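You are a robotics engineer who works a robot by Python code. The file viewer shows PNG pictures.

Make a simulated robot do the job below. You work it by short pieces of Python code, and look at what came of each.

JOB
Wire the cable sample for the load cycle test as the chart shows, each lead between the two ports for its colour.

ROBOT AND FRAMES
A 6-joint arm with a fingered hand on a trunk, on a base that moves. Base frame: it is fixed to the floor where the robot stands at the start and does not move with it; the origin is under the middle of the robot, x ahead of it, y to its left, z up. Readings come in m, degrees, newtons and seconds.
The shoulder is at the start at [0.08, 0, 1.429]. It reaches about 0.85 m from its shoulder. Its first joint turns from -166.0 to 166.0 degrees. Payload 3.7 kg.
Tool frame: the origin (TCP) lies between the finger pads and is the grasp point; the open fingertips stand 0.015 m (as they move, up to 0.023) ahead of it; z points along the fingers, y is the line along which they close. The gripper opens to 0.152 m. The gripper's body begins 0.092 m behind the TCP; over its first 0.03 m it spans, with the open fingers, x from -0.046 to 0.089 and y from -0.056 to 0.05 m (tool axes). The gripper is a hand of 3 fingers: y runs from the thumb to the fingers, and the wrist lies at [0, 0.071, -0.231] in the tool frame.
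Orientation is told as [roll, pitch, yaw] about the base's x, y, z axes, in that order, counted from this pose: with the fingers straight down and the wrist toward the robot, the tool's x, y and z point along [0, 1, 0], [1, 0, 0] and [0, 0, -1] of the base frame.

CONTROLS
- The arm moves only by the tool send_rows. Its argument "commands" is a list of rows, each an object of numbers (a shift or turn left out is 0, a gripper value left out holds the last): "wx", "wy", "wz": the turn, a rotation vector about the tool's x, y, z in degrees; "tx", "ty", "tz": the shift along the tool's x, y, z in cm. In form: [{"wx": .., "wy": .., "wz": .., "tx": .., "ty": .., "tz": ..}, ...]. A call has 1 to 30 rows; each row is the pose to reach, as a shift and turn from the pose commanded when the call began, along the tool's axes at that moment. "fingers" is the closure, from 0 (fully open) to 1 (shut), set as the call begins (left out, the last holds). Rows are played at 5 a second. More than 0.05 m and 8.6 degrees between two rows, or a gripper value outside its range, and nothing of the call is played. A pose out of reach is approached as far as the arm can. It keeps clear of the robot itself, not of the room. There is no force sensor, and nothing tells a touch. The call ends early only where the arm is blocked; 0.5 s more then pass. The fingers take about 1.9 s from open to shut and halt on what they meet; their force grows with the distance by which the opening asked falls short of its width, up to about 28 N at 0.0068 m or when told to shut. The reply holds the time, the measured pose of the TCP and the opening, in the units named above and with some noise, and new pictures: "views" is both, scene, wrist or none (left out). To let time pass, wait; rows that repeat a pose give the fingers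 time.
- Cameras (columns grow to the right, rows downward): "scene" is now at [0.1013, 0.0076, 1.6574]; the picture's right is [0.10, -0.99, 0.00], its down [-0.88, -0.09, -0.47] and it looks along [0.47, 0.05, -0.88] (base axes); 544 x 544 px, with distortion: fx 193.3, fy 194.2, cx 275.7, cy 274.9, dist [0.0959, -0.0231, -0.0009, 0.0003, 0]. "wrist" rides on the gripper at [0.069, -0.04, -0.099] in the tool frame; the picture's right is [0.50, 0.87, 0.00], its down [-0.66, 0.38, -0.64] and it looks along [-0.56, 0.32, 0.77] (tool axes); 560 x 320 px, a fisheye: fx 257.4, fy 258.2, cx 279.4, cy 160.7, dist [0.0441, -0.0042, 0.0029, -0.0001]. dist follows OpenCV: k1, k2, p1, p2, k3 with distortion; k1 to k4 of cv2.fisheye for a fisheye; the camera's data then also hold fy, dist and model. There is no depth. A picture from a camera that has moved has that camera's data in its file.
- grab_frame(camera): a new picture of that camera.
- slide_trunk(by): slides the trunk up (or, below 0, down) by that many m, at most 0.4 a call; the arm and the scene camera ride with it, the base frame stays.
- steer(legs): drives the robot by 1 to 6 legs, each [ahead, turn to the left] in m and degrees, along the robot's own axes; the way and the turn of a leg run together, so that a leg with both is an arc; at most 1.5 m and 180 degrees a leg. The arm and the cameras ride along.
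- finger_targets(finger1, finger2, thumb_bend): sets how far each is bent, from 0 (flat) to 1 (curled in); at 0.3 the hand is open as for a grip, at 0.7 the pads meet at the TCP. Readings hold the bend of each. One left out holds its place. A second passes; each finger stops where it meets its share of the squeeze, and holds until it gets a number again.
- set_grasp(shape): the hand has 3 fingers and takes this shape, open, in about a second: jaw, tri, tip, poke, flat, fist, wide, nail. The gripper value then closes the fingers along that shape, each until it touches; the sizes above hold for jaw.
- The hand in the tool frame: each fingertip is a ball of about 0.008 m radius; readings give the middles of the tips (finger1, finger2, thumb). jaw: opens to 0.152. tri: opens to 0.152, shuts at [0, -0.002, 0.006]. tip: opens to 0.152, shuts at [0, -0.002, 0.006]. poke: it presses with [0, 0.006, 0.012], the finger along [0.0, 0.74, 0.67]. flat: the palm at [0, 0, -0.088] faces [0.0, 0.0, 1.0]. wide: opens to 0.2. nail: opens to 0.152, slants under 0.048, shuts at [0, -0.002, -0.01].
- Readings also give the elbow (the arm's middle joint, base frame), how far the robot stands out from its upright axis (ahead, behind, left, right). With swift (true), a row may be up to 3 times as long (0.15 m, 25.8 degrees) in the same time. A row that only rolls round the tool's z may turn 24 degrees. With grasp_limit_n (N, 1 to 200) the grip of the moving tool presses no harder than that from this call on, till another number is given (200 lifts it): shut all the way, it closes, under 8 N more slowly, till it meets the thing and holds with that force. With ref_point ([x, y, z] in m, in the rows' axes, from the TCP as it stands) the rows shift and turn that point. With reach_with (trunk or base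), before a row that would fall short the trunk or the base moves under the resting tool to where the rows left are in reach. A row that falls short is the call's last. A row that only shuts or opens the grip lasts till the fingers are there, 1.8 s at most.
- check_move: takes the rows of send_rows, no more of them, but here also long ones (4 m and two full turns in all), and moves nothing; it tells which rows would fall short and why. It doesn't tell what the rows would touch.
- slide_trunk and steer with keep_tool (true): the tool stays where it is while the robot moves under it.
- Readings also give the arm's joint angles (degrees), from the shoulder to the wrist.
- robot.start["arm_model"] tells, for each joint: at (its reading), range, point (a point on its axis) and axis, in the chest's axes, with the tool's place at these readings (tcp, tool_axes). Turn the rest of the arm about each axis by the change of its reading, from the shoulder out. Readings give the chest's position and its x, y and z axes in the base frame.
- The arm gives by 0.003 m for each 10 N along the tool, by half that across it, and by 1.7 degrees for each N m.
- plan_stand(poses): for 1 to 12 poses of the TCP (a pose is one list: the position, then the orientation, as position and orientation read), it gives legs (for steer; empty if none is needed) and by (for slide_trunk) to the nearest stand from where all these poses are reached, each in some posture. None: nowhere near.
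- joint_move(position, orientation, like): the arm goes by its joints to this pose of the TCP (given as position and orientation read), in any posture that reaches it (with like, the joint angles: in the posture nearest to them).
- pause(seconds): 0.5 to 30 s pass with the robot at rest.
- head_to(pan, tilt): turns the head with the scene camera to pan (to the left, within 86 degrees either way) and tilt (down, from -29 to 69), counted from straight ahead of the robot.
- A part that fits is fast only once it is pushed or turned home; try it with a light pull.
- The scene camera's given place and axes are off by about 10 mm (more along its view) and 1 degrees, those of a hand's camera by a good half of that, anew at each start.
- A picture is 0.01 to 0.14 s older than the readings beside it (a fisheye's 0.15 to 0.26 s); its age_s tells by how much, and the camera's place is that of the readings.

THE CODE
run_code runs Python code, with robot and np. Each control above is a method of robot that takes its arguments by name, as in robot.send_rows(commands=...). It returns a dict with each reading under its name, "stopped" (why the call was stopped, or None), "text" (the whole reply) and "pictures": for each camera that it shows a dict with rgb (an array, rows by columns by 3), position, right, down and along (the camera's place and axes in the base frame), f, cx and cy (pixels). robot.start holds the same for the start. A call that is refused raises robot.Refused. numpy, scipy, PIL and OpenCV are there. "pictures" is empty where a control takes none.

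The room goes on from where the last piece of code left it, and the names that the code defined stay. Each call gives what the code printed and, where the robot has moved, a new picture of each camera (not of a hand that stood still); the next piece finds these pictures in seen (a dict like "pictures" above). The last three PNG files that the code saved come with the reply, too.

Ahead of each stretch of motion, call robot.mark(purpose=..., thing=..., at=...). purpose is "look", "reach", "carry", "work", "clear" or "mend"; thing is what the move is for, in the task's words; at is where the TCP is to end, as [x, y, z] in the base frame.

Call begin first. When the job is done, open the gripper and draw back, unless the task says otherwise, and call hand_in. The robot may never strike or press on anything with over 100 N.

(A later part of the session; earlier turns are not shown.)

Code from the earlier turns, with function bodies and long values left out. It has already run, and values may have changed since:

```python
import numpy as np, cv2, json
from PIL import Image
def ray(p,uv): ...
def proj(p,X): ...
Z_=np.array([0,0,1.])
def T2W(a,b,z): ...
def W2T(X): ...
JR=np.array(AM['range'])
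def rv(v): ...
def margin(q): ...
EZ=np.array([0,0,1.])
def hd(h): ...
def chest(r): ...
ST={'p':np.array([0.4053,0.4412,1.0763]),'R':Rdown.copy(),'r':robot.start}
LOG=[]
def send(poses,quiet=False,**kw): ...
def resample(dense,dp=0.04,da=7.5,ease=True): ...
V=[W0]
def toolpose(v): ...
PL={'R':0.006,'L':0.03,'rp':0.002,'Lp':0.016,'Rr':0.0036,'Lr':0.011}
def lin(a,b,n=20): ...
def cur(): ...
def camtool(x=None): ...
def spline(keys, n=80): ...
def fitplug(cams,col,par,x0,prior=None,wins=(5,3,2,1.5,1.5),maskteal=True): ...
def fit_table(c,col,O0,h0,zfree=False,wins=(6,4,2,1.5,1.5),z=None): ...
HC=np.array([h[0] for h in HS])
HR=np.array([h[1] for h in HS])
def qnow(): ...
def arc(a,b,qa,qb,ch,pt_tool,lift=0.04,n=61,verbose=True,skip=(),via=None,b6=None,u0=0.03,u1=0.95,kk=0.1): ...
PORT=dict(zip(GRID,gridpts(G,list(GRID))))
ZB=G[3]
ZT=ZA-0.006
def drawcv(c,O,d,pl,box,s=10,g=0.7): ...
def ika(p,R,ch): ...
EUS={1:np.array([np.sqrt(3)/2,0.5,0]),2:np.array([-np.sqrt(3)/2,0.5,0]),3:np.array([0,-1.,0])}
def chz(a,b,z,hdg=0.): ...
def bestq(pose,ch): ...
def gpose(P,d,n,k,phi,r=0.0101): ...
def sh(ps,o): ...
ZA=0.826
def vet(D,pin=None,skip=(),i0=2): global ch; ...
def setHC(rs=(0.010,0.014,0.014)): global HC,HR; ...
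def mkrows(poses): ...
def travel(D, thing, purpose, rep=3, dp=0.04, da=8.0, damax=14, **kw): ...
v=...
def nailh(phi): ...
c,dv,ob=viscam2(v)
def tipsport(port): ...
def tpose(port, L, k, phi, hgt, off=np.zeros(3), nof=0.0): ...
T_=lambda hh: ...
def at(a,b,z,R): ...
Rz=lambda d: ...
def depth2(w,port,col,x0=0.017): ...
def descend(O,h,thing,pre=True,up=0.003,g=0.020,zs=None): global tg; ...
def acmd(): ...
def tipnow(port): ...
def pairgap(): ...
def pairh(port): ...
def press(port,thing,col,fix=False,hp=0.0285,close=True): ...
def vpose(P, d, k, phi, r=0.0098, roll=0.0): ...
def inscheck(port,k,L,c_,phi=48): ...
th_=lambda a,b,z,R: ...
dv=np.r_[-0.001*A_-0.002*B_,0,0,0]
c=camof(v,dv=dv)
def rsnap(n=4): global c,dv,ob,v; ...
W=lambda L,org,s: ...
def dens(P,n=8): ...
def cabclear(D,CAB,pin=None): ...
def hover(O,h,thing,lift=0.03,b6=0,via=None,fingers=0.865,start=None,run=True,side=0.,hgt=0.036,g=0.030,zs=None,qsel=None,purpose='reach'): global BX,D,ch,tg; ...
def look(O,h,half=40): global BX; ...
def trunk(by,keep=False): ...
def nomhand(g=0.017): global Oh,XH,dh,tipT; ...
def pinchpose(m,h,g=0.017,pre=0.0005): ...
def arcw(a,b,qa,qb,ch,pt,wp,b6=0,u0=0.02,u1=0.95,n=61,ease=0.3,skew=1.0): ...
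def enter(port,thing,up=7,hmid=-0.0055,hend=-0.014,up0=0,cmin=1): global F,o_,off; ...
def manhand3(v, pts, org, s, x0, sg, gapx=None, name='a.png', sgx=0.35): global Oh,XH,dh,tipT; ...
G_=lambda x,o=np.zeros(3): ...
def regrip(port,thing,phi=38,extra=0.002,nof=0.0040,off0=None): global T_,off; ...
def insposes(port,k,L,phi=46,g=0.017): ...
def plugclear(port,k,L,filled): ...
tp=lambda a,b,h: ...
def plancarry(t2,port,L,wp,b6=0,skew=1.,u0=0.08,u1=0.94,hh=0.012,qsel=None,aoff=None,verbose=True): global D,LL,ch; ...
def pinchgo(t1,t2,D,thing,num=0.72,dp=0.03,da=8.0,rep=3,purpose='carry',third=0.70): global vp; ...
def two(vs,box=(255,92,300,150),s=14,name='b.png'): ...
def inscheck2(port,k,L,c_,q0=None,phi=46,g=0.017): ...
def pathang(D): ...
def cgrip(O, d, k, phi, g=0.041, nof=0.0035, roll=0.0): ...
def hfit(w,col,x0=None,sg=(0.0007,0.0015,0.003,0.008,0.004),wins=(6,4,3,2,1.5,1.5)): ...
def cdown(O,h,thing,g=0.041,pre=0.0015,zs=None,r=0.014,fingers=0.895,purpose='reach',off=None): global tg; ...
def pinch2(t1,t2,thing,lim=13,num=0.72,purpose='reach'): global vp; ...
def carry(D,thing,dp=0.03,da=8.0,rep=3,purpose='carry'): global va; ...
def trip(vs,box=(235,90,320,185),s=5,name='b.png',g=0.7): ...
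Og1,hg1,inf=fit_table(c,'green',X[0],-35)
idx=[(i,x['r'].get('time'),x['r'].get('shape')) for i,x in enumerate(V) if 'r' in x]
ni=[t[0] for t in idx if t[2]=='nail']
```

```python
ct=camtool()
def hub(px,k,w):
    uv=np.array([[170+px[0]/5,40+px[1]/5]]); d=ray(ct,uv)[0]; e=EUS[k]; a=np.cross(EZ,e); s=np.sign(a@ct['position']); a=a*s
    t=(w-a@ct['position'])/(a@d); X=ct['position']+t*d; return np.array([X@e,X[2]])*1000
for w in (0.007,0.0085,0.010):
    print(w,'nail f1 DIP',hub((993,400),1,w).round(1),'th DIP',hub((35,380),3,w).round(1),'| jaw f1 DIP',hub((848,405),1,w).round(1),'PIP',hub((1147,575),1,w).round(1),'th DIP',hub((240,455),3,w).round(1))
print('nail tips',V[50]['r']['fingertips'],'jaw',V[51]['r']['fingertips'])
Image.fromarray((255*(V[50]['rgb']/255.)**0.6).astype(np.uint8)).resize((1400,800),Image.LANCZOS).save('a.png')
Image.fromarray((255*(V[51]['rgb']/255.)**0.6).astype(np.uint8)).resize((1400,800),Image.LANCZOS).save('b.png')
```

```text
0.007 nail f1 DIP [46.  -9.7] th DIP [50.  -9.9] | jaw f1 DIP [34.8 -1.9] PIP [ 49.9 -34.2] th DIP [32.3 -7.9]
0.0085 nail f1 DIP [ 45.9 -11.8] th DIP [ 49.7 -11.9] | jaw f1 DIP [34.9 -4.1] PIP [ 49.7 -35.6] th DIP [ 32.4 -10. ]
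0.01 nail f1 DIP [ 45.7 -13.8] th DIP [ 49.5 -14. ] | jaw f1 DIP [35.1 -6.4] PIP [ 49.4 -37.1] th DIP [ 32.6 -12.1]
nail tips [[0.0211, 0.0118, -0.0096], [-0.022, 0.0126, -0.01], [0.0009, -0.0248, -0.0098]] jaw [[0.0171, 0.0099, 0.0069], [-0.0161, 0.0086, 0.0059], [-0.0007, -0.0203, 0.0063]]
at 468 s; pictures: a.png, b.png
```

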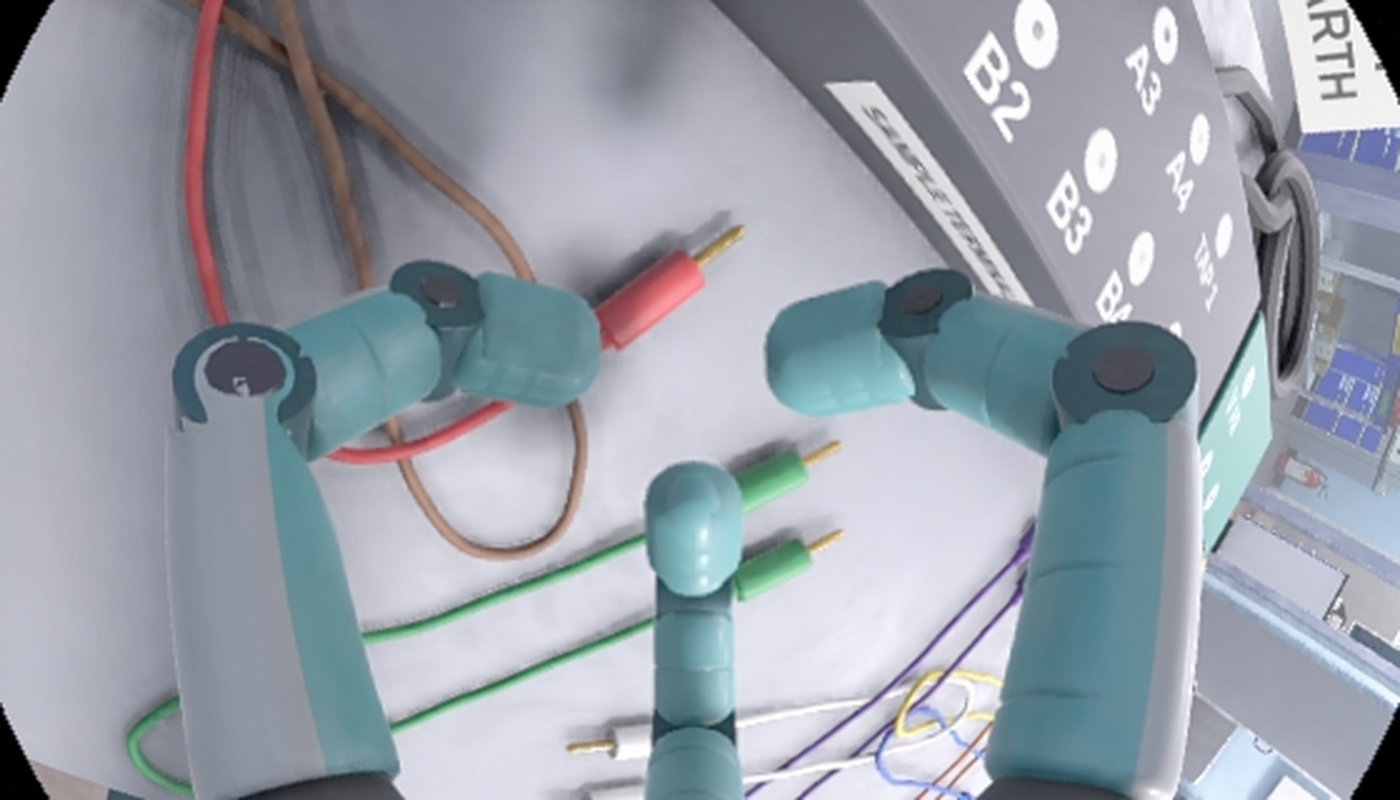

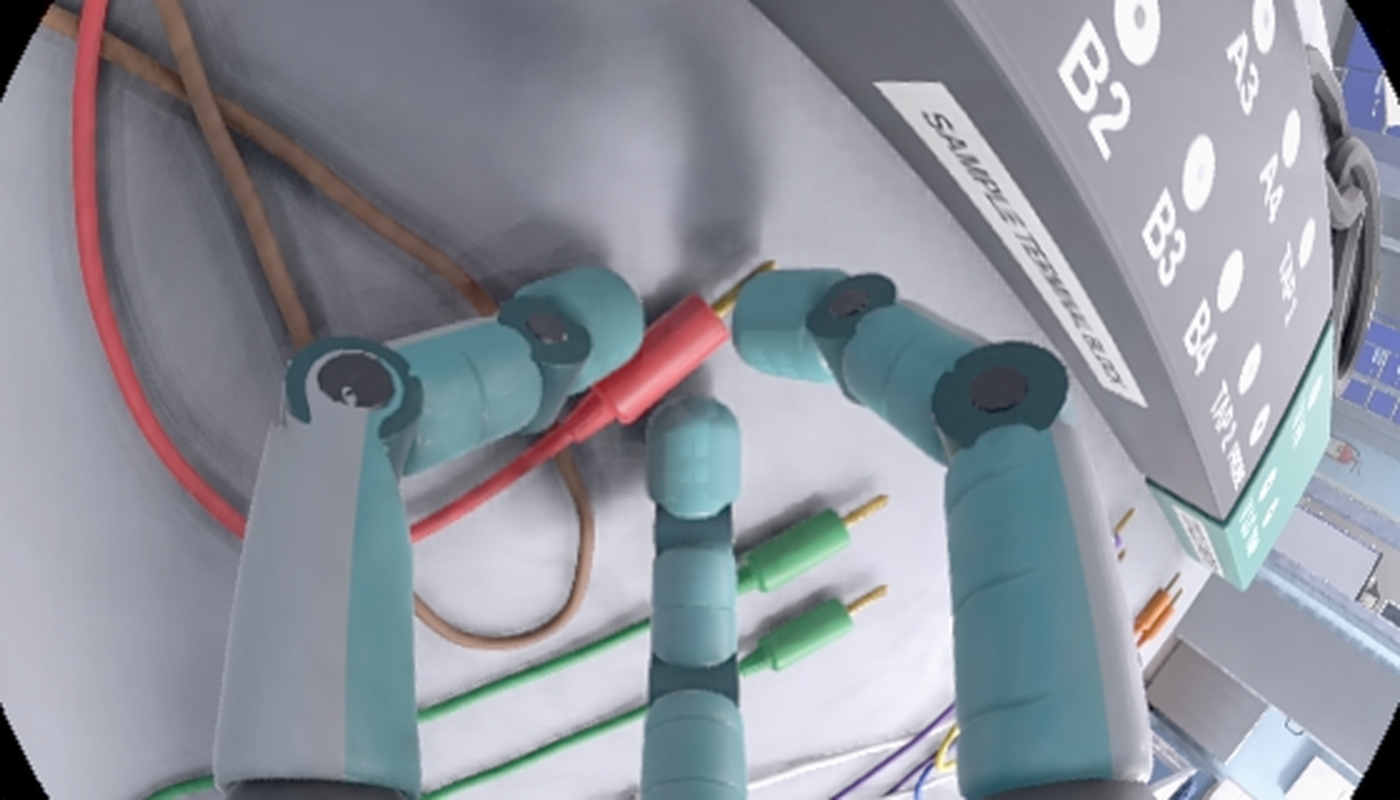

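```python
def setHN(r=0.025):
    global HC,HR
    C=[];Rr=[]
    for k in (1,2,3):
        e=EUS[k]
        for u,z,rad in ((r,-0.0098,0.0087),(r+0.011,-0.011,0.009),(r+0.023,-0.012,0.010),(r+0.030,-0.027,0.0105),(0.6*r+0.047,-0.042,0.012),(0.3*r+0.045,-0.070,0.012)):
            C.append(u*e+z*EZ); Rr.append(rad)
    HC=np.vstack([C,HC[18:]]); HR=np.r_[Rr,HR[18:]]
def nframe(k,sg):
    # tool axes of the plug for single finger k; sg=+1: single finger on the plug's left
    dt=sg*np.cross(EZ,EUS[k]); return dt
def npose(O,h,k,sg,hgt,zs=None,g=0.01415,lat=0.0045):
    # nail pinch, z down; tips' centres hgt over the surface
    d=hd(h); l=np.cross(Z_,d); dt=nframe(k,sg); Ft=np.array([dt,np.cross(-EZ,dt),-EZ]).T; R=np.array([d,l,Z_]).T@Ft.T
    P=O-g*d-lat*(R@EUS[k]); P=P.copy(); P[2]=(ZT if zs is None else zs)+hgt-0.0098
    return P,R
ch=chest(ST['r'])
for k,sg in ((3,1),(2,1),(1,1),(1,-1),(2,-1),(3,-1)):
    ps=npose(Og1,hg1,k,sg,0.0087); print(k,sg,'single on left?',round(float((ps[1]@EUS[k])@np.cross(Z_,hd(hg1))),2),[ (q.round().astype(int).tolist(),round(margin(q))) for q in ika(*ps,ch)])
Os=T2W(0.657+0.008+0.0383,0.363,ZB+0.006)
for h in (-30,-15,0,15):
    ps=npose(Os,h,3,1,0.0087,zs=ZB); cp=cgrip(Os,hd(h),1,46,g=0.055)
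    print(h,[ (q.round().astype(int).tolist(),round(margin(q))) for q in ika(*ps,ch)],[ (q.round().astype(int).tolist(),round(margin(q))) for q in ika(*cp,ch)])
print(qnow())
```

```text
3 1 single on left? 1.0 [([-4, 22, 0, 81, 30, -76, 131], 39), ([-4, 22, 0, 81, -150, 76, -49], -21)]
2 1 single on left? 1.0 [([-19, 30, 0, 68, -40, -94, -98], 21), ([-19, 30, 0, 68, 140, 94, 82], -39)]
1 1 single on left? 1.0 []
1 -1 single on left? -1.0 [([-14, 21, 0, 84, -15, -67, -157], 15), ([-14, 21, 0, 84, 165, 67, 23], -12)]
2 -1 single on left? -1.0 [([-3, 38, 0, 53, 38, -103, 76], 12), ([-3, 38, 0, 53, -142, 103, -104], -48)]
3 -1 single on left? -1.0 [([-16, 52, 0, 26, -24, -110, -38], 5), ([-16, 52, 0, 26, 156, 110, 142], -55)]
-30 [([-1, 55, 0, 30, 37, -67, 112], 28), ([-1, 55, 0, 30, -143, 67, -68], -12)] [([-15, 24, 0, 86, 11, -72, 92], 43), ([-15, 24, 0, 86, -169, 72, -88], -17)]
-15 [] [([-8, 21, 0, 90, 23, -79, 72], 36), ([-8, 21, 0, 90, -157, 79, -108], -24)]
0 [] [([-1, 22, 0, 89, 33, -89, 54], 26), ([-1, 22, 0, 89, -147, 89, -126], -34)]
15 [] [([5, 26, 0, 82, 39, -99, 36], 16), ([5, 26, 0, 82, -141, 99, -144], -44)]
[  8.1  45.3   0.   37.5  74.5 -39.2 140.9]
at 468 s; pictures: none, as the robot has not moved
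```

```python
def bq(ps,c_):
    q,m=bestq(ps,c_); return (None if q is None else (round(m),q.round().astype(int)[[3,5,6]].tolist()))
for cz in (1.325,1.29,1.26,1.23):
    c_=chz(0.015,0.291,cz); print('chest',cz,'pick',bq(npose(Og1,hg1,3,1,0.0087),c_))
    for h in (-20,-10,0):
        Os=T2W(0.657,0.363,ZB+0.006)+0.046*hd(h)
        print('   ',h,bq(npose(Os,h,3,1,0.0087,zs=ZB),c_),bq(npose(Os,h,3,1,0.04,zs=ZB),c_),bq(cgrip(Os,hd(h),1,46,g=0.055),c_))
    print('    ins',[(L,bq(gpose(PORT['A3']+0.075*Z_,-Z_,hd(L),1,46,0.0101),c_),bq(tpose('A3',L,1,38,0.0285),c_)) for L in (165,185,205,225,245,265,285)])
```

```text
chest 1.325 pick (39, [81, -76, 131])
    -20 None (32, [34, -78, 105]) (37, [91, -78, 77])
    -10 None None (32, [91, -83, 65])
    0 None None (26, [89, -89, 54])
    ins [(165, (39, [49, -76, -57]), (21, [23, -71, -49])), (185, (58, [71, -57, -80]), (55, [57, -56, -79])), (205, (63, [77, -39, -109]), (63, [65, -39, -108])), (225, (15, [71, -33, -157]), (16, [60, -31, -156])), (245, (14, [50, 41, -22]), (19, [38, 36, -27])), (265, None, None), (285, None, None)]
chest 1.29 pick (33, [87, -82, 135])
    -20 (33, [35, -79, 106]) (30, [43, -85, 110]) (31, [96, -84, 80])
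    -10 None (28, [30, -85, 98]) (26, [96, -89, 68])
    0 None None (21, [94, -94, 58])
    ins [(165, (36, [57, -79, -65]), (38, [40, -76, -61])), (185, (55, [76, -60, -86]), (55, [64, -60, -86])), (205, (58, [82, -45, -114]), (58, [72, -45, -114])), (225, (19, [77, -39, -153]), (19, [67, -38, -153])), (245, (9, [57, 46, -13]), (13, [49, 42, -16])), (265, None, None), (285, None, None)]
chest 1.26 pick (28, [91, -87, 138])
    -20 (30, [43, -85, 110]) (26, [48, -89, 114]) (25, [100, -90, 82])
    -10 (27, [29, -85, 98]) (24, [38, -91, 103]) (21, [99, -94, 71])
    0 None None (16, [98, -99, 61])
    ins [(165, (34, [62, -81, -70]), (36, [48, -79, -68])), (185, (51, [80, -64, -91]), (51, [69, -64, -91])), (205, (55, [86, -50, -117]), (55, [76, -50, -117])), (225, (21, [81, -45, -151]), (20, [72, -44, -152])), (245, (6, [62, 49, -7]), (8, [55, 47, -9])), (265, None, None), (285, None, None)]
chest 1.23 pick (23, [95, -92, 140])
    -20 (26, [48, -89, 114]) (22, [52, -93, 117]) (20, [103, -95, 83])
    -10 (24, [37, -91, 103]) (20, [42, -95, 106]) (16, [103, -99, 74])
    0 None (19, [29, -96, 94]) (11, [101, -104, 64])
    ins [(165, (32, [66, -83, -75]), (33, [54, -82, -73])), (185, (48, [84, -67, -96]), (48, [73, -67, -96])), (205, (52, [89, -55, -120]), (52, [80, -55, -120])), (225, (22, [84, -50, -150]), (21, [76, -49, -151])), (245, (2, [66, 53, -2]), (4, [60, 51, -4])), (265, None, None), (285, None, None)]
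at 468 s; pictures: none, as the robot has not moved
```

```python
ch=chest(ST['r']); a=cur(); tg=npose(Og1,hg1,3,1,0.0087+0.105); qa=qnow(); qb=bestq(tg,ch)[0]; print(qb)
setHC((0.03,0.03,0.03)); D=arc(a,tg,qa,qb,ch,np.array([0,0,0.01]),lift=0.03,b6=0,u0=0.05,u1=0.92); m_,c_=vet(D)
if m_>5 and c_>8:
    ok=travel(D,'green plug','reach',rep=1,fingers=0.6,grasp_limit_n=200)
    if ok:
        r=robot.set_grasp(shape='nail'); ST['r']=r; LOG.append(r); print(r['fingertips'])
        robot.mark(purpose='reach',thing='green plug',at=(tg[0]-0.06*Z_).tolist()); trunk(-0.06); rsnap(5)
        Image.fromarray((255*(v['rgb']/255.)**0.7).astype(np.uint8)).resize((1400,800),Image.LANCZOS).save('b.png')
        u=proj(c,Og1-0.014*hd(hg1))[0].round().astype(int); BX=(u[0]-45,u[1]-45,u[0]+45,u[1]+45); Image.fromarray(drawcv(c,Og1,hd(hg1),PL,np.array(BX),10)).save('a.png'); print(BX,dv,ob)
```

```text
[ -3.6303  27.356    0.      96.2238  28.9561 -94.0629 141.1093]
q end [ -4.  27.   0.  96.  29. -94. 141.] margin 21 min|q6| 39.0 max dq 1.6 {'table': (57, 2, 0), 'box': (4, 2, 0), 'chart': (20, 15, 0), 'plugs': (77, 6, 0)}
q end [ -4.  27.   0.  96.  29. -94. 141.] margin 20.6 min|q6| 39.0 {'table': (60, 2, 2), 'box': (7, 2, 2), 'chart': (22, 15, 2), 'plugs': (78, 6, 2)}
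at 468 s; pictures: none, as the robot has not moved
```

```python
ok=travel(D,'green plug','reach',rep=1,fingers=0.8,grasp_limit_n=200)
if ok:
    r=robot.set_grasp(shape='nail'); ST['r']=r; LOG.append(r); print(r['fingertips'])
    robot.mark(purpose='reach',thing='green plug',at=(tg[0]-0.06*Z_).tolist()); trunk(-0.06); rsnap(5)
    Image.fromarray((255*(v['rgb']/255.)**0.7).astype(np.uint8)).resize((1400,800),Image.LANCZOS).save('b.png')
    u=proj(c,Og1-0.014*hd(hg1))[0].round().astype(int); BX=(u[0]-45,u[1]-45,u[0]+45,u[1]+45); Image.fromarray(drawcv(c,Og1,hd(hg1),PL,np.array(BX),10)).save('a.png'); print(BX,dv,ob)
```

```text
t 470.1 stopped None tcp [0.5611 0.3759 0.9224] err mm [-2.1  0.4 -1.3] rot [ 0.3 -0.4  0.1] q [-3.7, 26.8, 0.0, 96.9, 29.2, -93.8, 141.1] w 0.0299 bend [0.62, 0.62, 0.62] chz 1.3255
[[0.0714, 0.0416, 0.0067], [-0.0724, 0.0414, 0.007], [0.0, -0.0847, 0.0064]]
t 472.4 stopped None tcp [0.562  0.3754 0.8625] err mm [-1.3 -0.1 -0.7] rot [-0.1 -0.2  0.1] q [-3.9, 27.0, 0.0, 96.7, 28.7, -94.0, 141.2] w 0.1507 bend [0.3, 0.3, 0.31] chz 1.265
no ports
(np.int64(229), np.int64(69), np.int64(319), np.int64(159)) [0.0027 0.0008 0.0005 0.     0.     0.    ] {}
at 472 s; pictures: scene, wrist, b.png, a.png
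```

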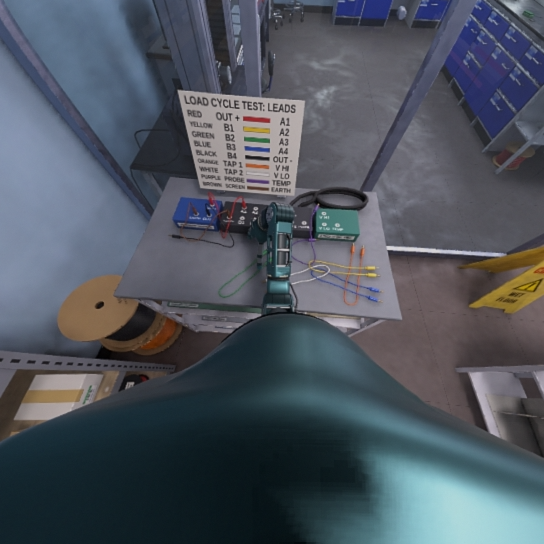

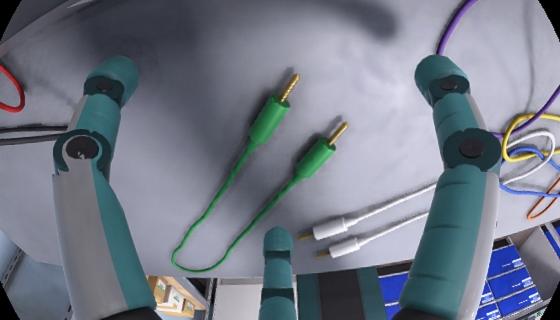

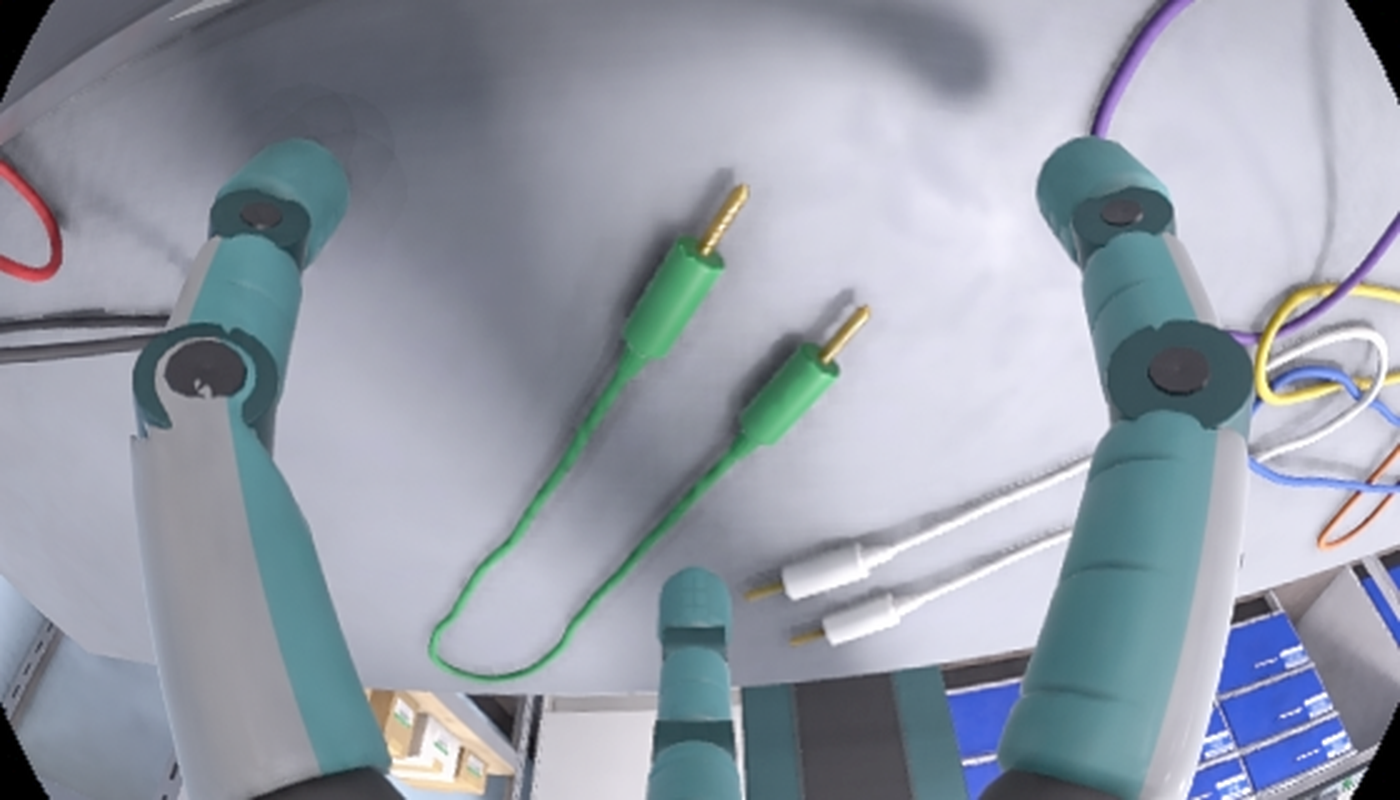

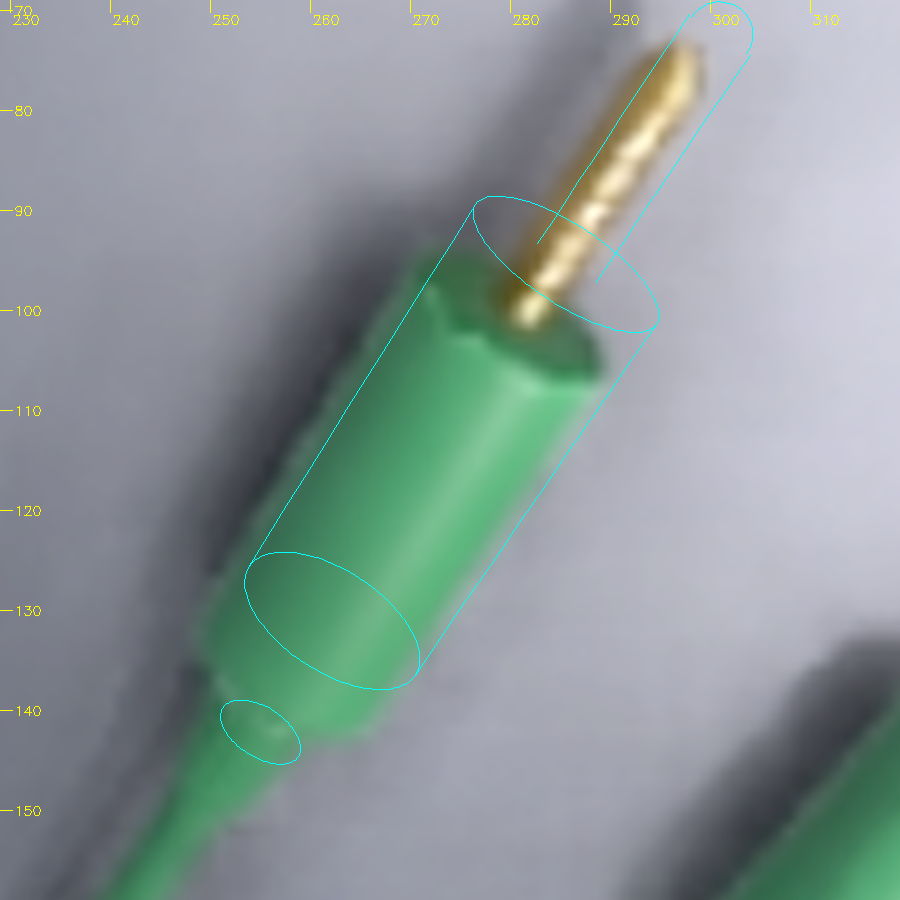

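```python
O1,h1,inf=fit_table(c,'green',Og1-0.005*hd(hg1),hg1); print(W2T(O1),h1,inf['n'],inf['rms'])
O2,h2,inf=fit_table(c,'green',O1,h1,zfree=True); print(W2T(O2),h2,inf['n'],inf['rms'],inf['sd']*1000)
O3,h3,inf=fit_table(c,'green',T2W(0.539,0.344,ZA),-39); print('G2',W2T(O3),h3,inf['n'],inf['rms']); Og2,hg2=O3,h3
Og1,hg1=O1,h1
Image.fromarray(drawcv(c,Og1,hd(hg1),PL,np.array(BX),10)).save('a.png')
def nrep(O,h):
    p,R=toolpose(v); p=p+dv[:3]; R=rv(dv[3:])@R; X=p+np.array(v['r']['fingertips'])@R.T-O; d=hd(h); out=np.c_[-X@d,X@np.cross(Z_,d),X[:,2]+0.006]
    print('tip centres (g,side,height)',(out*1000).round(1).tolist(),'tool tilt',np.degrees(W2T(R@EZ)[:2]).round(1)); return out
if inf['n']>30:
    off=acmd(); print(off); tg=sh(npose(Og1,hg1,3,1,0.0087+0.005),off); setHN(0.025)
    mid=(tg[0]+0.014*Z_,tg[1]); D=spline([cur(),mid,tg]); vet(D)
    robot.mark(purpose='reach',thing='green plug',at=tg[0].tolist())
    rs=resample(D,dp=0.006,da=4); send(rs+[tg]*2,fingers=0.778); rsnap(4); nrep(Og1,hg1)
    Image.fromarray(drawcv(c,Og1,hd(hg1),PL,np.array([200,50,360,200]),6)).save('b.png')
```

```text
[0.5743 0.3738 0.826 ] -37.41547271618447 57 0.12824748273160702
[0.5748 0.3737 0.8268] -37.415881906630354 57 0.3041457417668182 [0.4203 0.1423 0.1762 0.675 ]
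G2 [0.5399 0.3463 0.826 ] -39.51259611534017 57 0.36498389767665806
[0.0002 0.0017 0.002 ]
q end [ -4.  25.   0.  91.  29. -87. 138.] margin 21.1 min|q6| 87.0 {'table': (3, 12, 78), 'box': (31, 19, 78), 'chart': (157, 19, 2), 'plugs': (133, 16, 2)}
t 474.8 stopped None tcp [0.559  0.3774 0.8214] err mm [-2.   0.1 -0.3] rot [ 0.  -0.1  0.1] q [-4.0, 24.1, 0.0, 91.8, 28.9, -87.2, 137.5] w 0.0319 bend [0.71, 0.71, 0.53] chz 1.2649
no ports
tip centres (g,side,height) [[-2.0, -13.2, 14.3], [31.9, -12.7, 14.1], [16.2, 23.5, 10.2]] tool tilt [0.1 0. ]
at 475 s; pictures: scene, wrist, a.png, b.png
```

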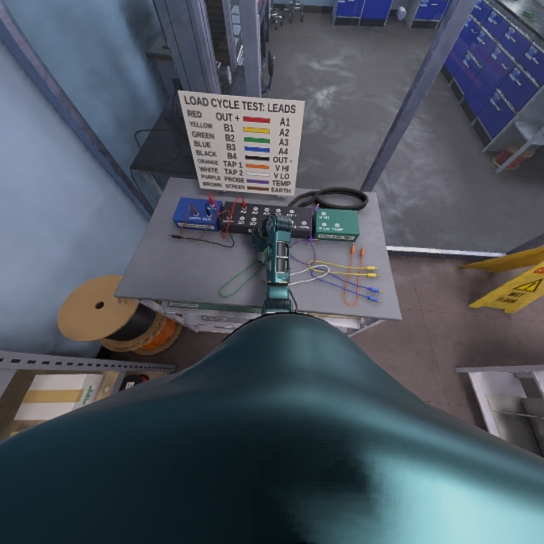

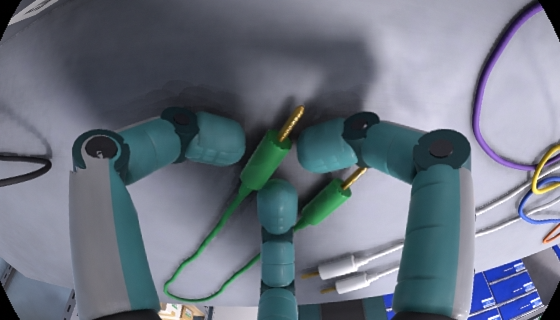

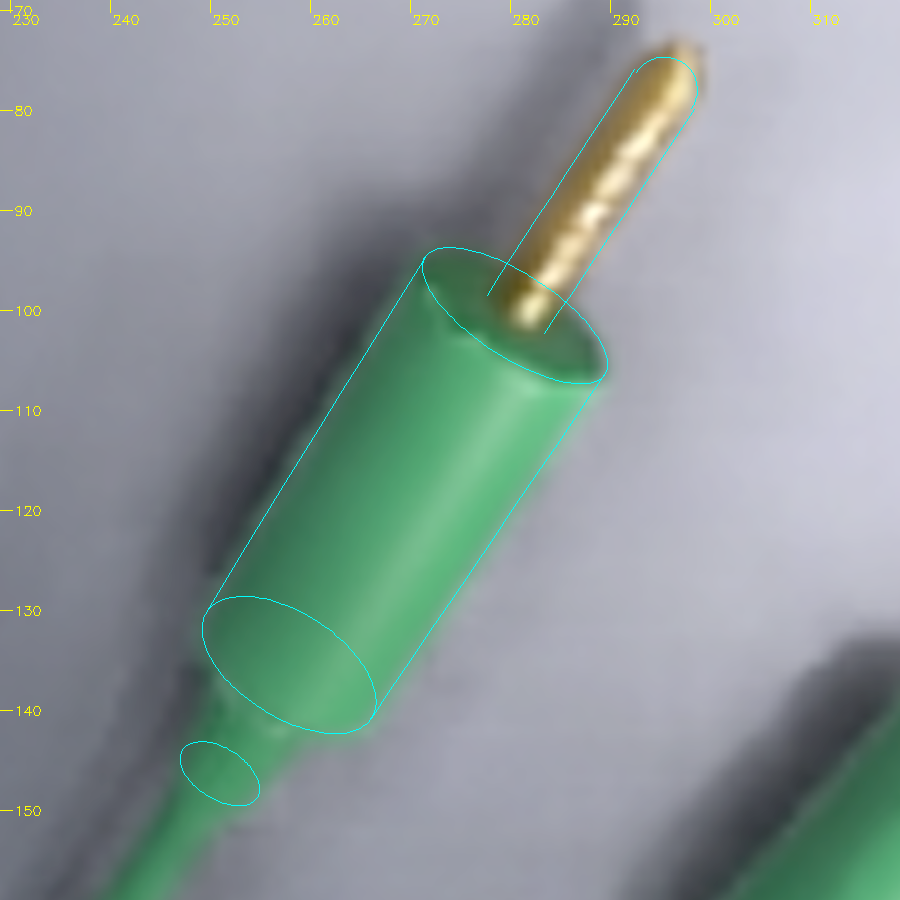

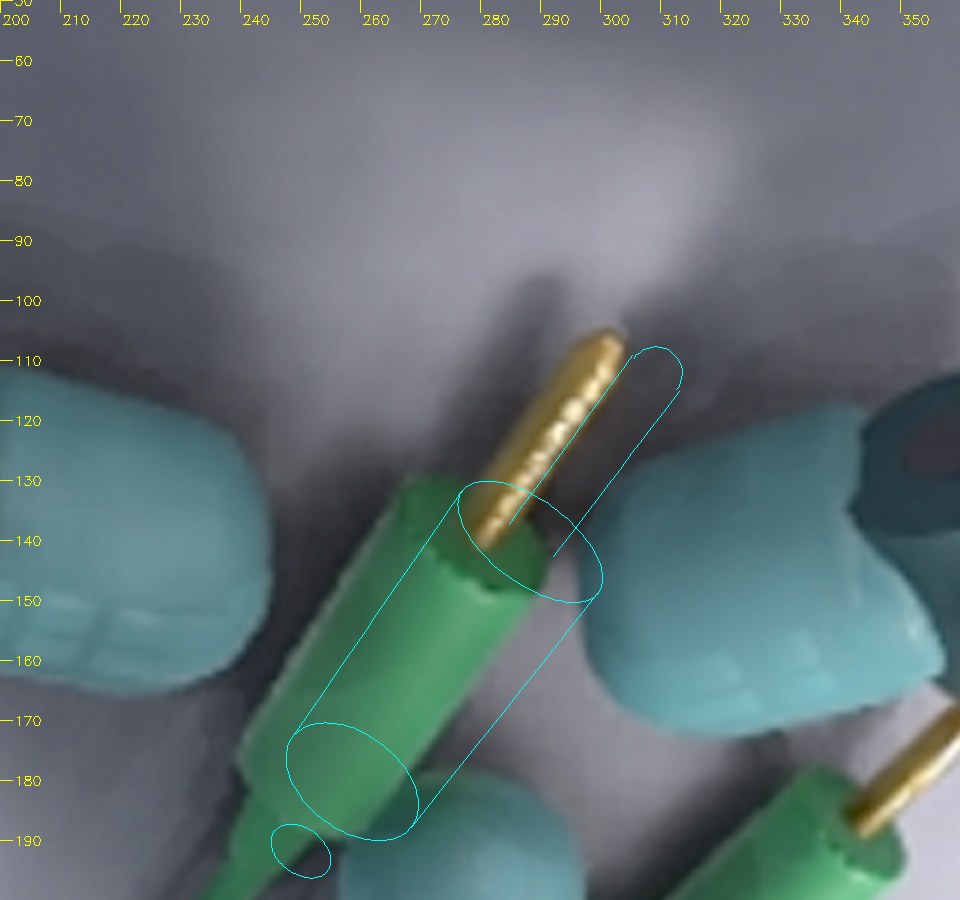

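```python
print(ST['r']['text'])
l_=np.cross(Z_,hd(hg1)); O1,h1,inf=fit_table(c,'green',Og1+0.003*l_-0.001*hd(hg1),hg1); print(W2T(O1),h1,inf['n'],inf['rms']); Og1,hg1=O1,h1; nrep(Og1,hg1)
O2,h2,inf=fit_table(c,'green',O1,h1,zfree=True); print(W2T(O2),h2,inf['n'],inf['rms'],inf['sd']*1000)
Image.fromarray(drawcv(c,Og1,hd(hg1),PL,np.array([160,80,400,250]),5)).save('b.png')
```

```text
time: 474.8
position: [0.6707, 0.0708, 0.8214]
orientation: [0.1, 0.1, -155.3]
grip_width: 0.0319
shape: nail
bend: [0.71, 0.71, 0.53]
fingertips: [[0.0167, 0.0103, -0.0116], [-0.0172, 0.0097, -0.0114], [-0.0014, -0.0264, -0.0074]]
joint angles: [-4.0, 24.1, 0.0, 91.8, 28.9, -87.2, 137.5]
elbow: [0.3767, 0.1415, 0.9686]
joints allow a turn about the tool's z of: [30.0, -60.0]
trunk travel left (down, up): [-0.626, 0.214]
robot x, y, heading: [0.1508, 0.2495, -27.6]
stands out: [0.654, 0.268, 0.304, 0.304]
chest position: [0.1498, 0.2497, 1.2649]
chest axes: [[0.8841, -0.4674, 0.0], [0.4674, 0.8841, -0.0001], [0.0001, 0.0, 1.0]]
head pan, tilt: [5.9, 61.8]
[0.5754 0.3773 0.826 ] -36.18327893161188 49 0.40819573635614215
tip centres (g,side,height) [[-2.8, -16.8, 14.3], [31.0, -15.5, 14.1], [14.5, 20.3, 10.2]] tool tilt [0.1 0. ]
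[0.5756 0.3773 0.8263] -36.16563585764955 49 0.385675370327592 [0.4139 0.0875 0.1786 0.6389]
at 475 s; pictures: b.png
```

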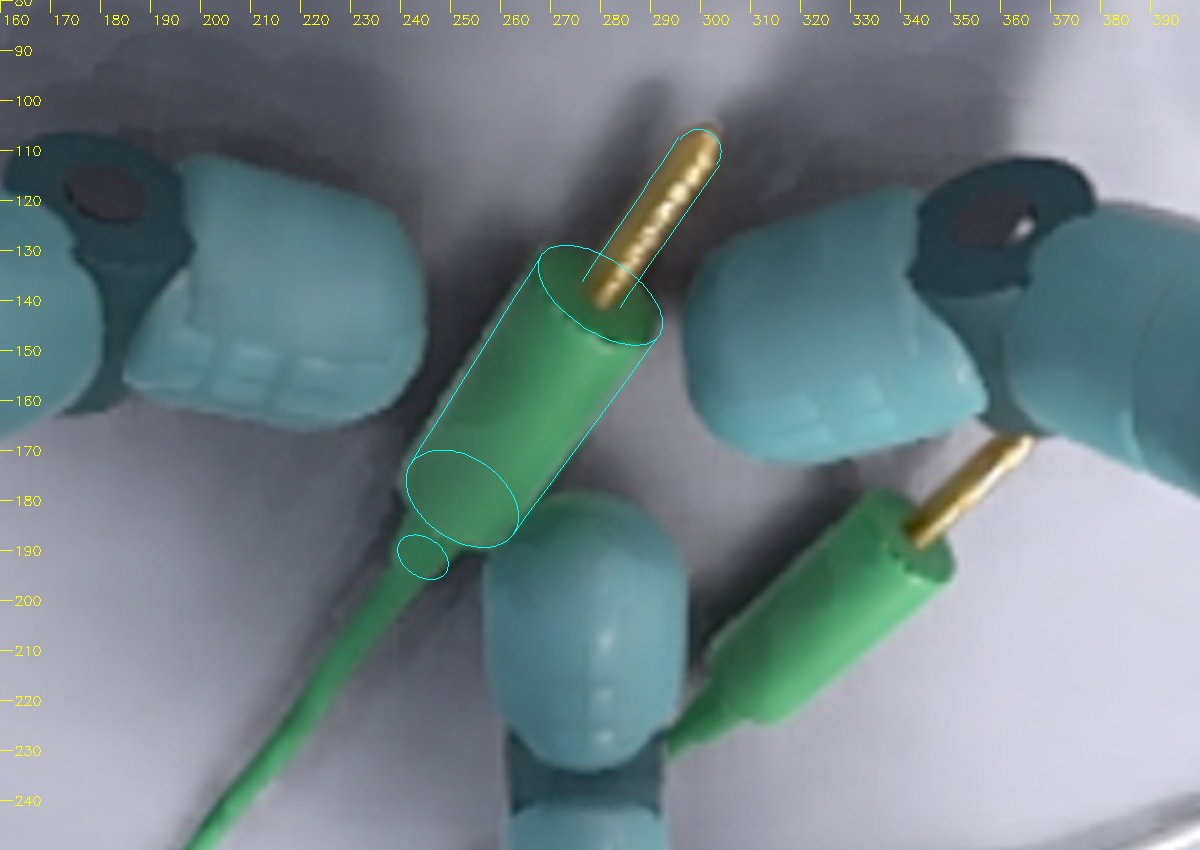

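```python
p_,R_=cur(); l_=np.cross(Z_,hd(hg1)); t2=(p_-0.004*Z_+0.001*l_,R_)
robot.mark(purpose='reach',thing='green plug',at=t2[0].tolist())
send([(p_-0.001*Z_,R_),(p_-0.003*Z_+0.001*l_,R_),t2,t2,t2],fingers=0.80); print(ST['r']['fingertips'])
t_=np.array(ST['r']['fingertips'])
if t_[:,2].max()<-0.0085:
    send([t2],fingers=1.0,grasp_limit_n=5); print(ST['r']['fingertips'])
rsnap(3); nrep(Og1,hg1)
Image.fromarray(drawcv(c,Og1,hd(hg1),PL,np.array([160,80,400,250]),5)).save('b.png')
```

```text
t 476.4 stopped None tcp [0.56   0.3771 0.8187] err mm [-1.5 -1.   1. ] rot [ 0.  -0.1  0.1] q [-4.0, 24.0, 0.0, 91.3, 28.9, -86.6, 137.2] w 0.0312 bend [0.68, 0.68, 0.54] chz 1.2651
[[0.0195, 0.0114, -0.0098], [-0.0198, 0.0124, -0.0099], [0.0002, -0.0228, -0.0102]]
t 477.1 stopped None tcp [0.5602 0.3769 0.8186] err mm [-1.3 -1.1  0.9] rot [-0.  -0.4  0.1] q [-4.0, 24.0, 0.0, 91.3, 28.8, -86.6, 137.2] w 0.0201 bend [0.71, 0.71, 0.57] chz 1.2651
[[0.0152, 0.0088, -0.0098], [-0.0148, 0.0088, -0.0102], [0.0005, -0.018, -0.01]]
no ports
tip centres (g,side,height) [[-2.6, -14.8, 9.5], [27.4, -14.2, 9.8], [11.6, 12.3, 9.8]] tool tilt [0.3 0.1]
at 477 s; pictures: scene, wrist, b.png
```

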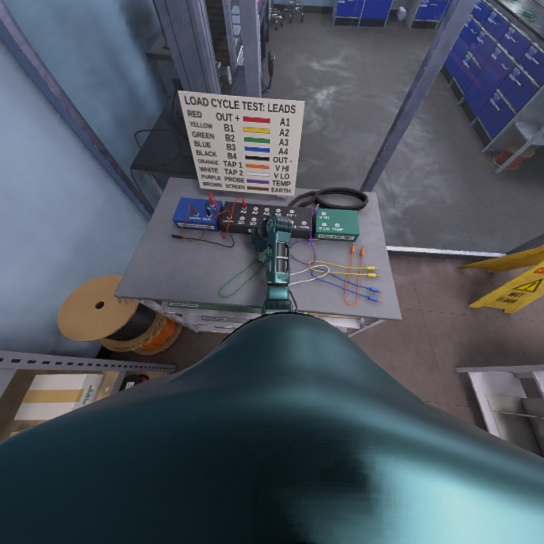

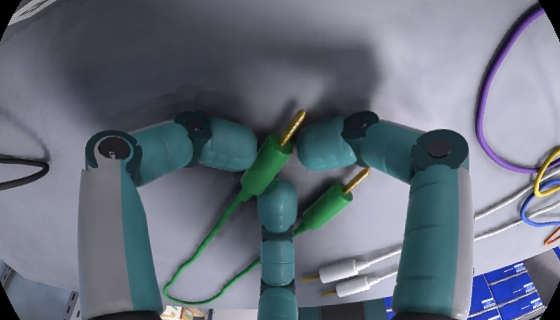

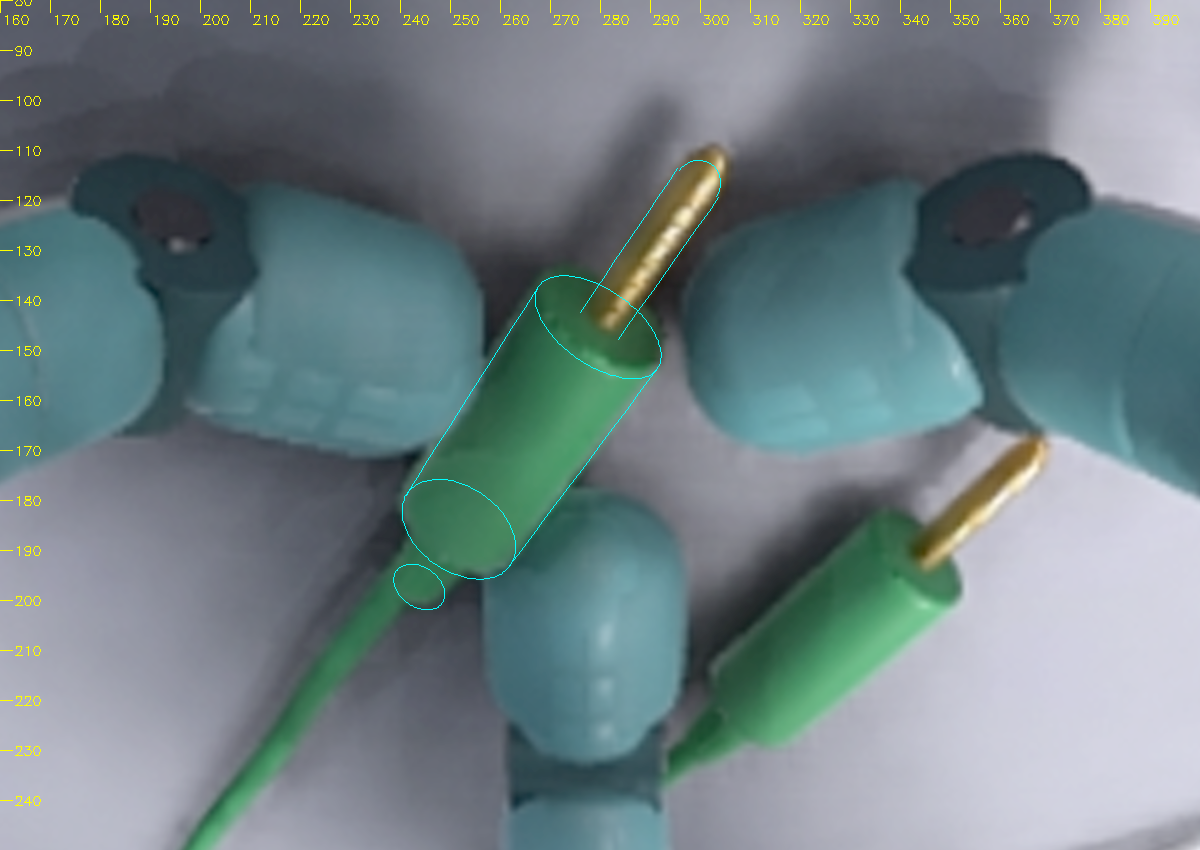

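```python
print(PORT['B3'][2],ZB)
def plug_in_tool(O,h):
    p,R=toolpose(v); p=p+dv[:3]; R=rv(dv[3:])@R; return R.T@(O-p),R.T@hd(h)
def tfit(w,col,O0,d0,sp=0.003,sa=8,wins=(5,3,2,1.5,1.5)):
    # plug pose in the tool frame
    ct=camtool(); ct['rgb']=w['rgb']; e1=np.cross(d0,[0.3,0.5,0.81]); e1/=np.linalg.norm(e1); e2=np.cross(d0,e1)
    def par(x):
        d=d0+np.radians(x[3]*1000)*e1+np.radians(x[4]*1000)*e2; return O0+x[:3],d/np.linalg.norm(d),PL
    x,inf=fitplug([ct],col,par,np.zeros(5),prior=lambda x:x/np.r_[sp,sp,sp,sa/1000,sa/1000],wins=wins); O,d,_=par(x)
    print('in tool',(O*1000).round(1),d.round(3),'moved',(x*1000).round(1),inf['n'],round(inf['rms'],2)); return O,d,inf
Ot,dt=plug_in_tool(Og1,hg1); Ot,dt,inf=tfit(v,'green',Ot,dt)
p_,R_=cur(); robot.mark(purpose='carry',thing='green plug',at=T2W(0.688,0.362,0.872).tolist())
r=send([(p_+x*Z_,R_) for x in (0.005,0.012,0.020,0.028)]); print(r['fingertips']); rsnap(2)
O2,d2,inf=tfit(v,'green',Ot,dt); ct=camtool(); ct['rgb']=v['rgb']; Image.fromarray(drawcv(ct,O2,d2,PL,np.array([160,80,400,250]),5)).save('b.png')
```

```text
0.8730158847302588 0.8730158847302588
in tool [12.5 -5.3 -4.4] [0.997 0.024 0.072] moved [ 0.2  0.7  1.9 -0.  -4.7] 39 0.33
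t 478.4 stopped None tcp [0.5587 0.3784 0.8452] err mm [-2.8  0.4 -0.5] rot [ 0.  -0.3  0.1] q [-4.2, 25.5, 0.0, 95.0, 28.7, -91.1, 139.8] w 0.0165 bend [0.72, 0.73, 0.57] chz 1.265
[[0.0131, 0.0069, -0.0101], [-0.0129, 0.0077, -0.0104], [0.0005, -0.018, -0.01]]
no ports
in tool [ 9.6 -4.5 -2.6] [ 0.994  0.099 -0.039] moved [-3.   0.8  1.8 -7.   3.1] 20 0.27
at 478 s; pictures: scene, wrist, b.png
```

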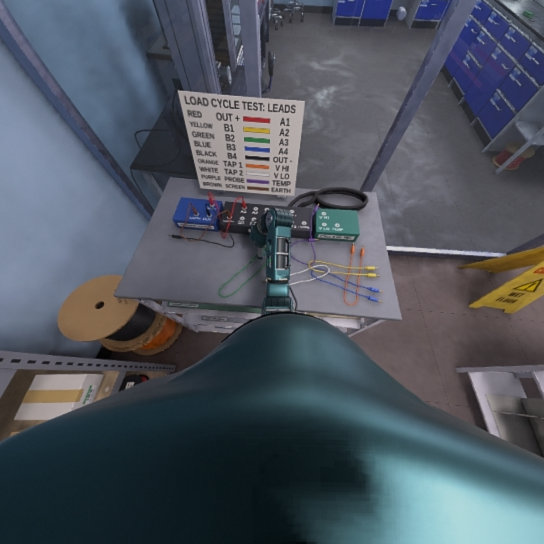

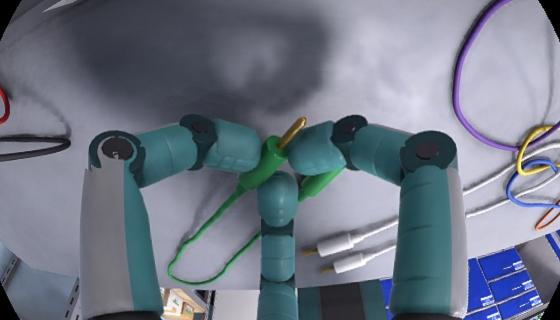

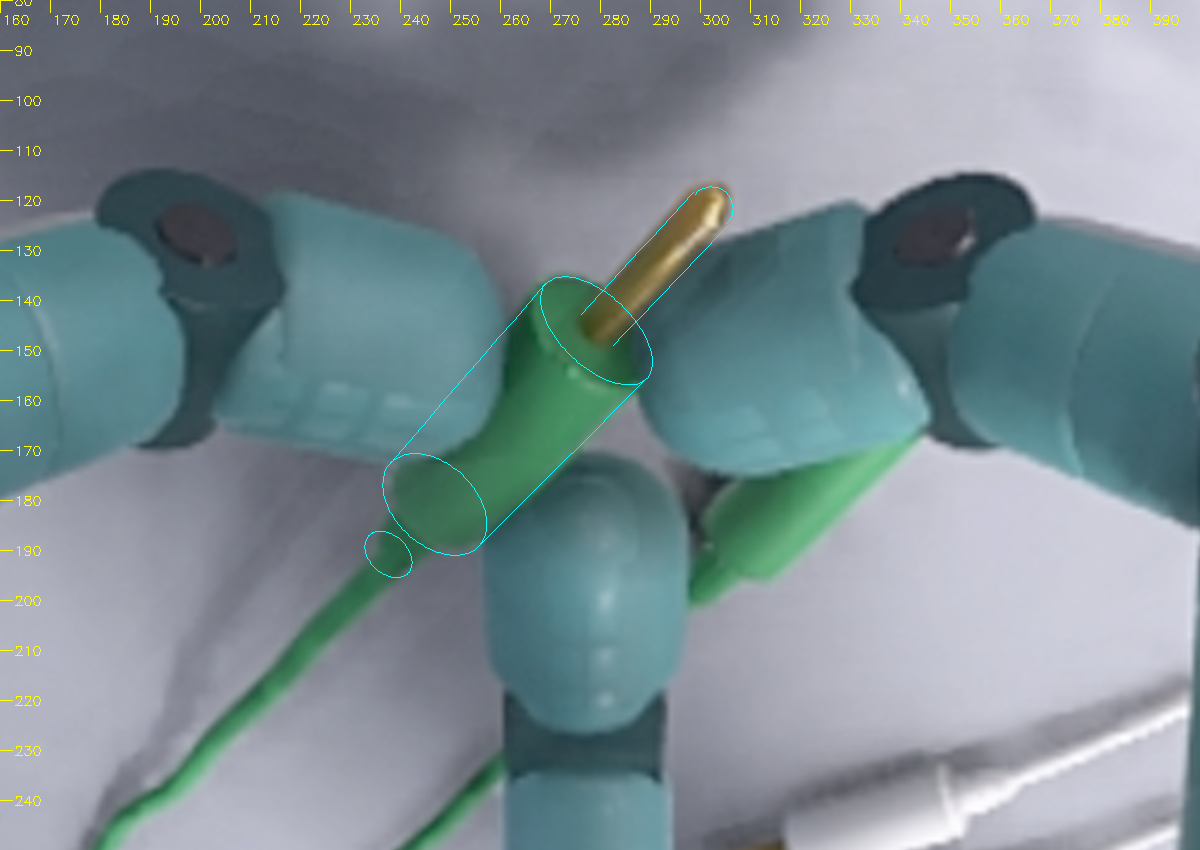

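```python
Ot,dt=O2,d2
def stagepose(Os,hs,Ot,dt,hgt=0.0110,zs=None):
    d=hd(hs); e=np.r_[dt[:2],0]; e/=np.linalg.norm(e); R=np.array([d,np.cross(Z_,d),Z_]).T@np.array([e,np.cross(-EZ,e),-EZ])
    P=Os-R@Ot; P[2]=(ZB if zs is None else zs)+hgt-0.0100; return P,R
hs=-18; Os=T2W(0.657,0.378,ZB+0.006)+0.047*hd(hs); off=acmd()
tg=sh(stagepose(Os,hs,Ot,dt),off); a=cur(); setHN(0.016)
k1=(a[0]+0.035*Z_+0.012*hd(-10),a[1]); k2=(0.5*(a[0]+tg[0]),lin(a,tg,3)[1][1]); k2[0][2]=tg[0][2]+0.028; k3=(tg[0]+0.014*Z_-0.008*hd(hs),tg[1]); k4=(tg[0]+0.004*Z_,tg[1])
D=spline([a,k1,k2,k3,k4]); m_,c_=vet(D,pin=Ot+0.018*dt)
rs=resample(D,dp=0.03,da=6); print(len(rs),robot.check_move(commands=mkrows(rs+[tg]))['text'].split('\n')[0])
if m_>3 and c_>1:
    robot.mark(purpose='carry',thing='green plug',at=tg[0].tolist()); r=send(rs+[tg,tg]); print(r['fingertips']); rsnap(3); print(dv,ob)
    O2,d2,inf=tfit(v,'green',Ot,dt); ct=camtool(); ct['rgb']=v['rgb']; Image.fromarray(drawcv(ct,O2,d2,PL,np.array([160,80,400,250]),5)).save('b.png')
```

```text
q end [  0.  62.   0.  29.  39. -83. 100.] margin 17.8 min|q6| 83.0 {'table': (32, 0, 2), 'box': (5, 0, 79), 'chart': (31, 19, 79), 'plugs': (74, 16, 78)}
8 every row is in reach
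t 480.9 stopped None tcp [0.6883 0.3588 0.8741] err mm [-2.6  0.1  0.8] rot [0.4 0.1 0.2] q [0.3, 61.8, 0.0, 29.1, 39.6, -83.1, 99.9] w 0.0159 bend [0.73, 0.73, 0.57] chz 1.2651
[[0.0128, 0.0065, -0.011], [-0.0129, 0.0077, -0.0104], [0.001, -0.0177, -0.0114]]
rings {'B1': 36, 'B2': 36, 'B3': 8, 'PROBE': 22, 'VLO': 36, 'TEMP': 36, 'A4': 34, 'TAP1': 36} dv [ 4.2 -0.   1.4] [-0.05  0.04  0.02] med 0.19 actual-cmd [1.7 0.3 3.6]
[ 0.0037 -0.002   0.0014 -0.0009  0.0008  0.0003] {'B1': 36, 'B2': 36, 'B3': 8, 'PROBE': 22, 'VLO': 36, 'TEMP': 36, 'A4': 34, 'TAP1': 36}
in tool [10.9 -5.  -3.1] [0.991 0.112 0.078] moved [ 1.4 -0.6 -0.5  2.7 -6.2] 19 0.37
at 481 s; pictures: scene, wrist, b.png
```

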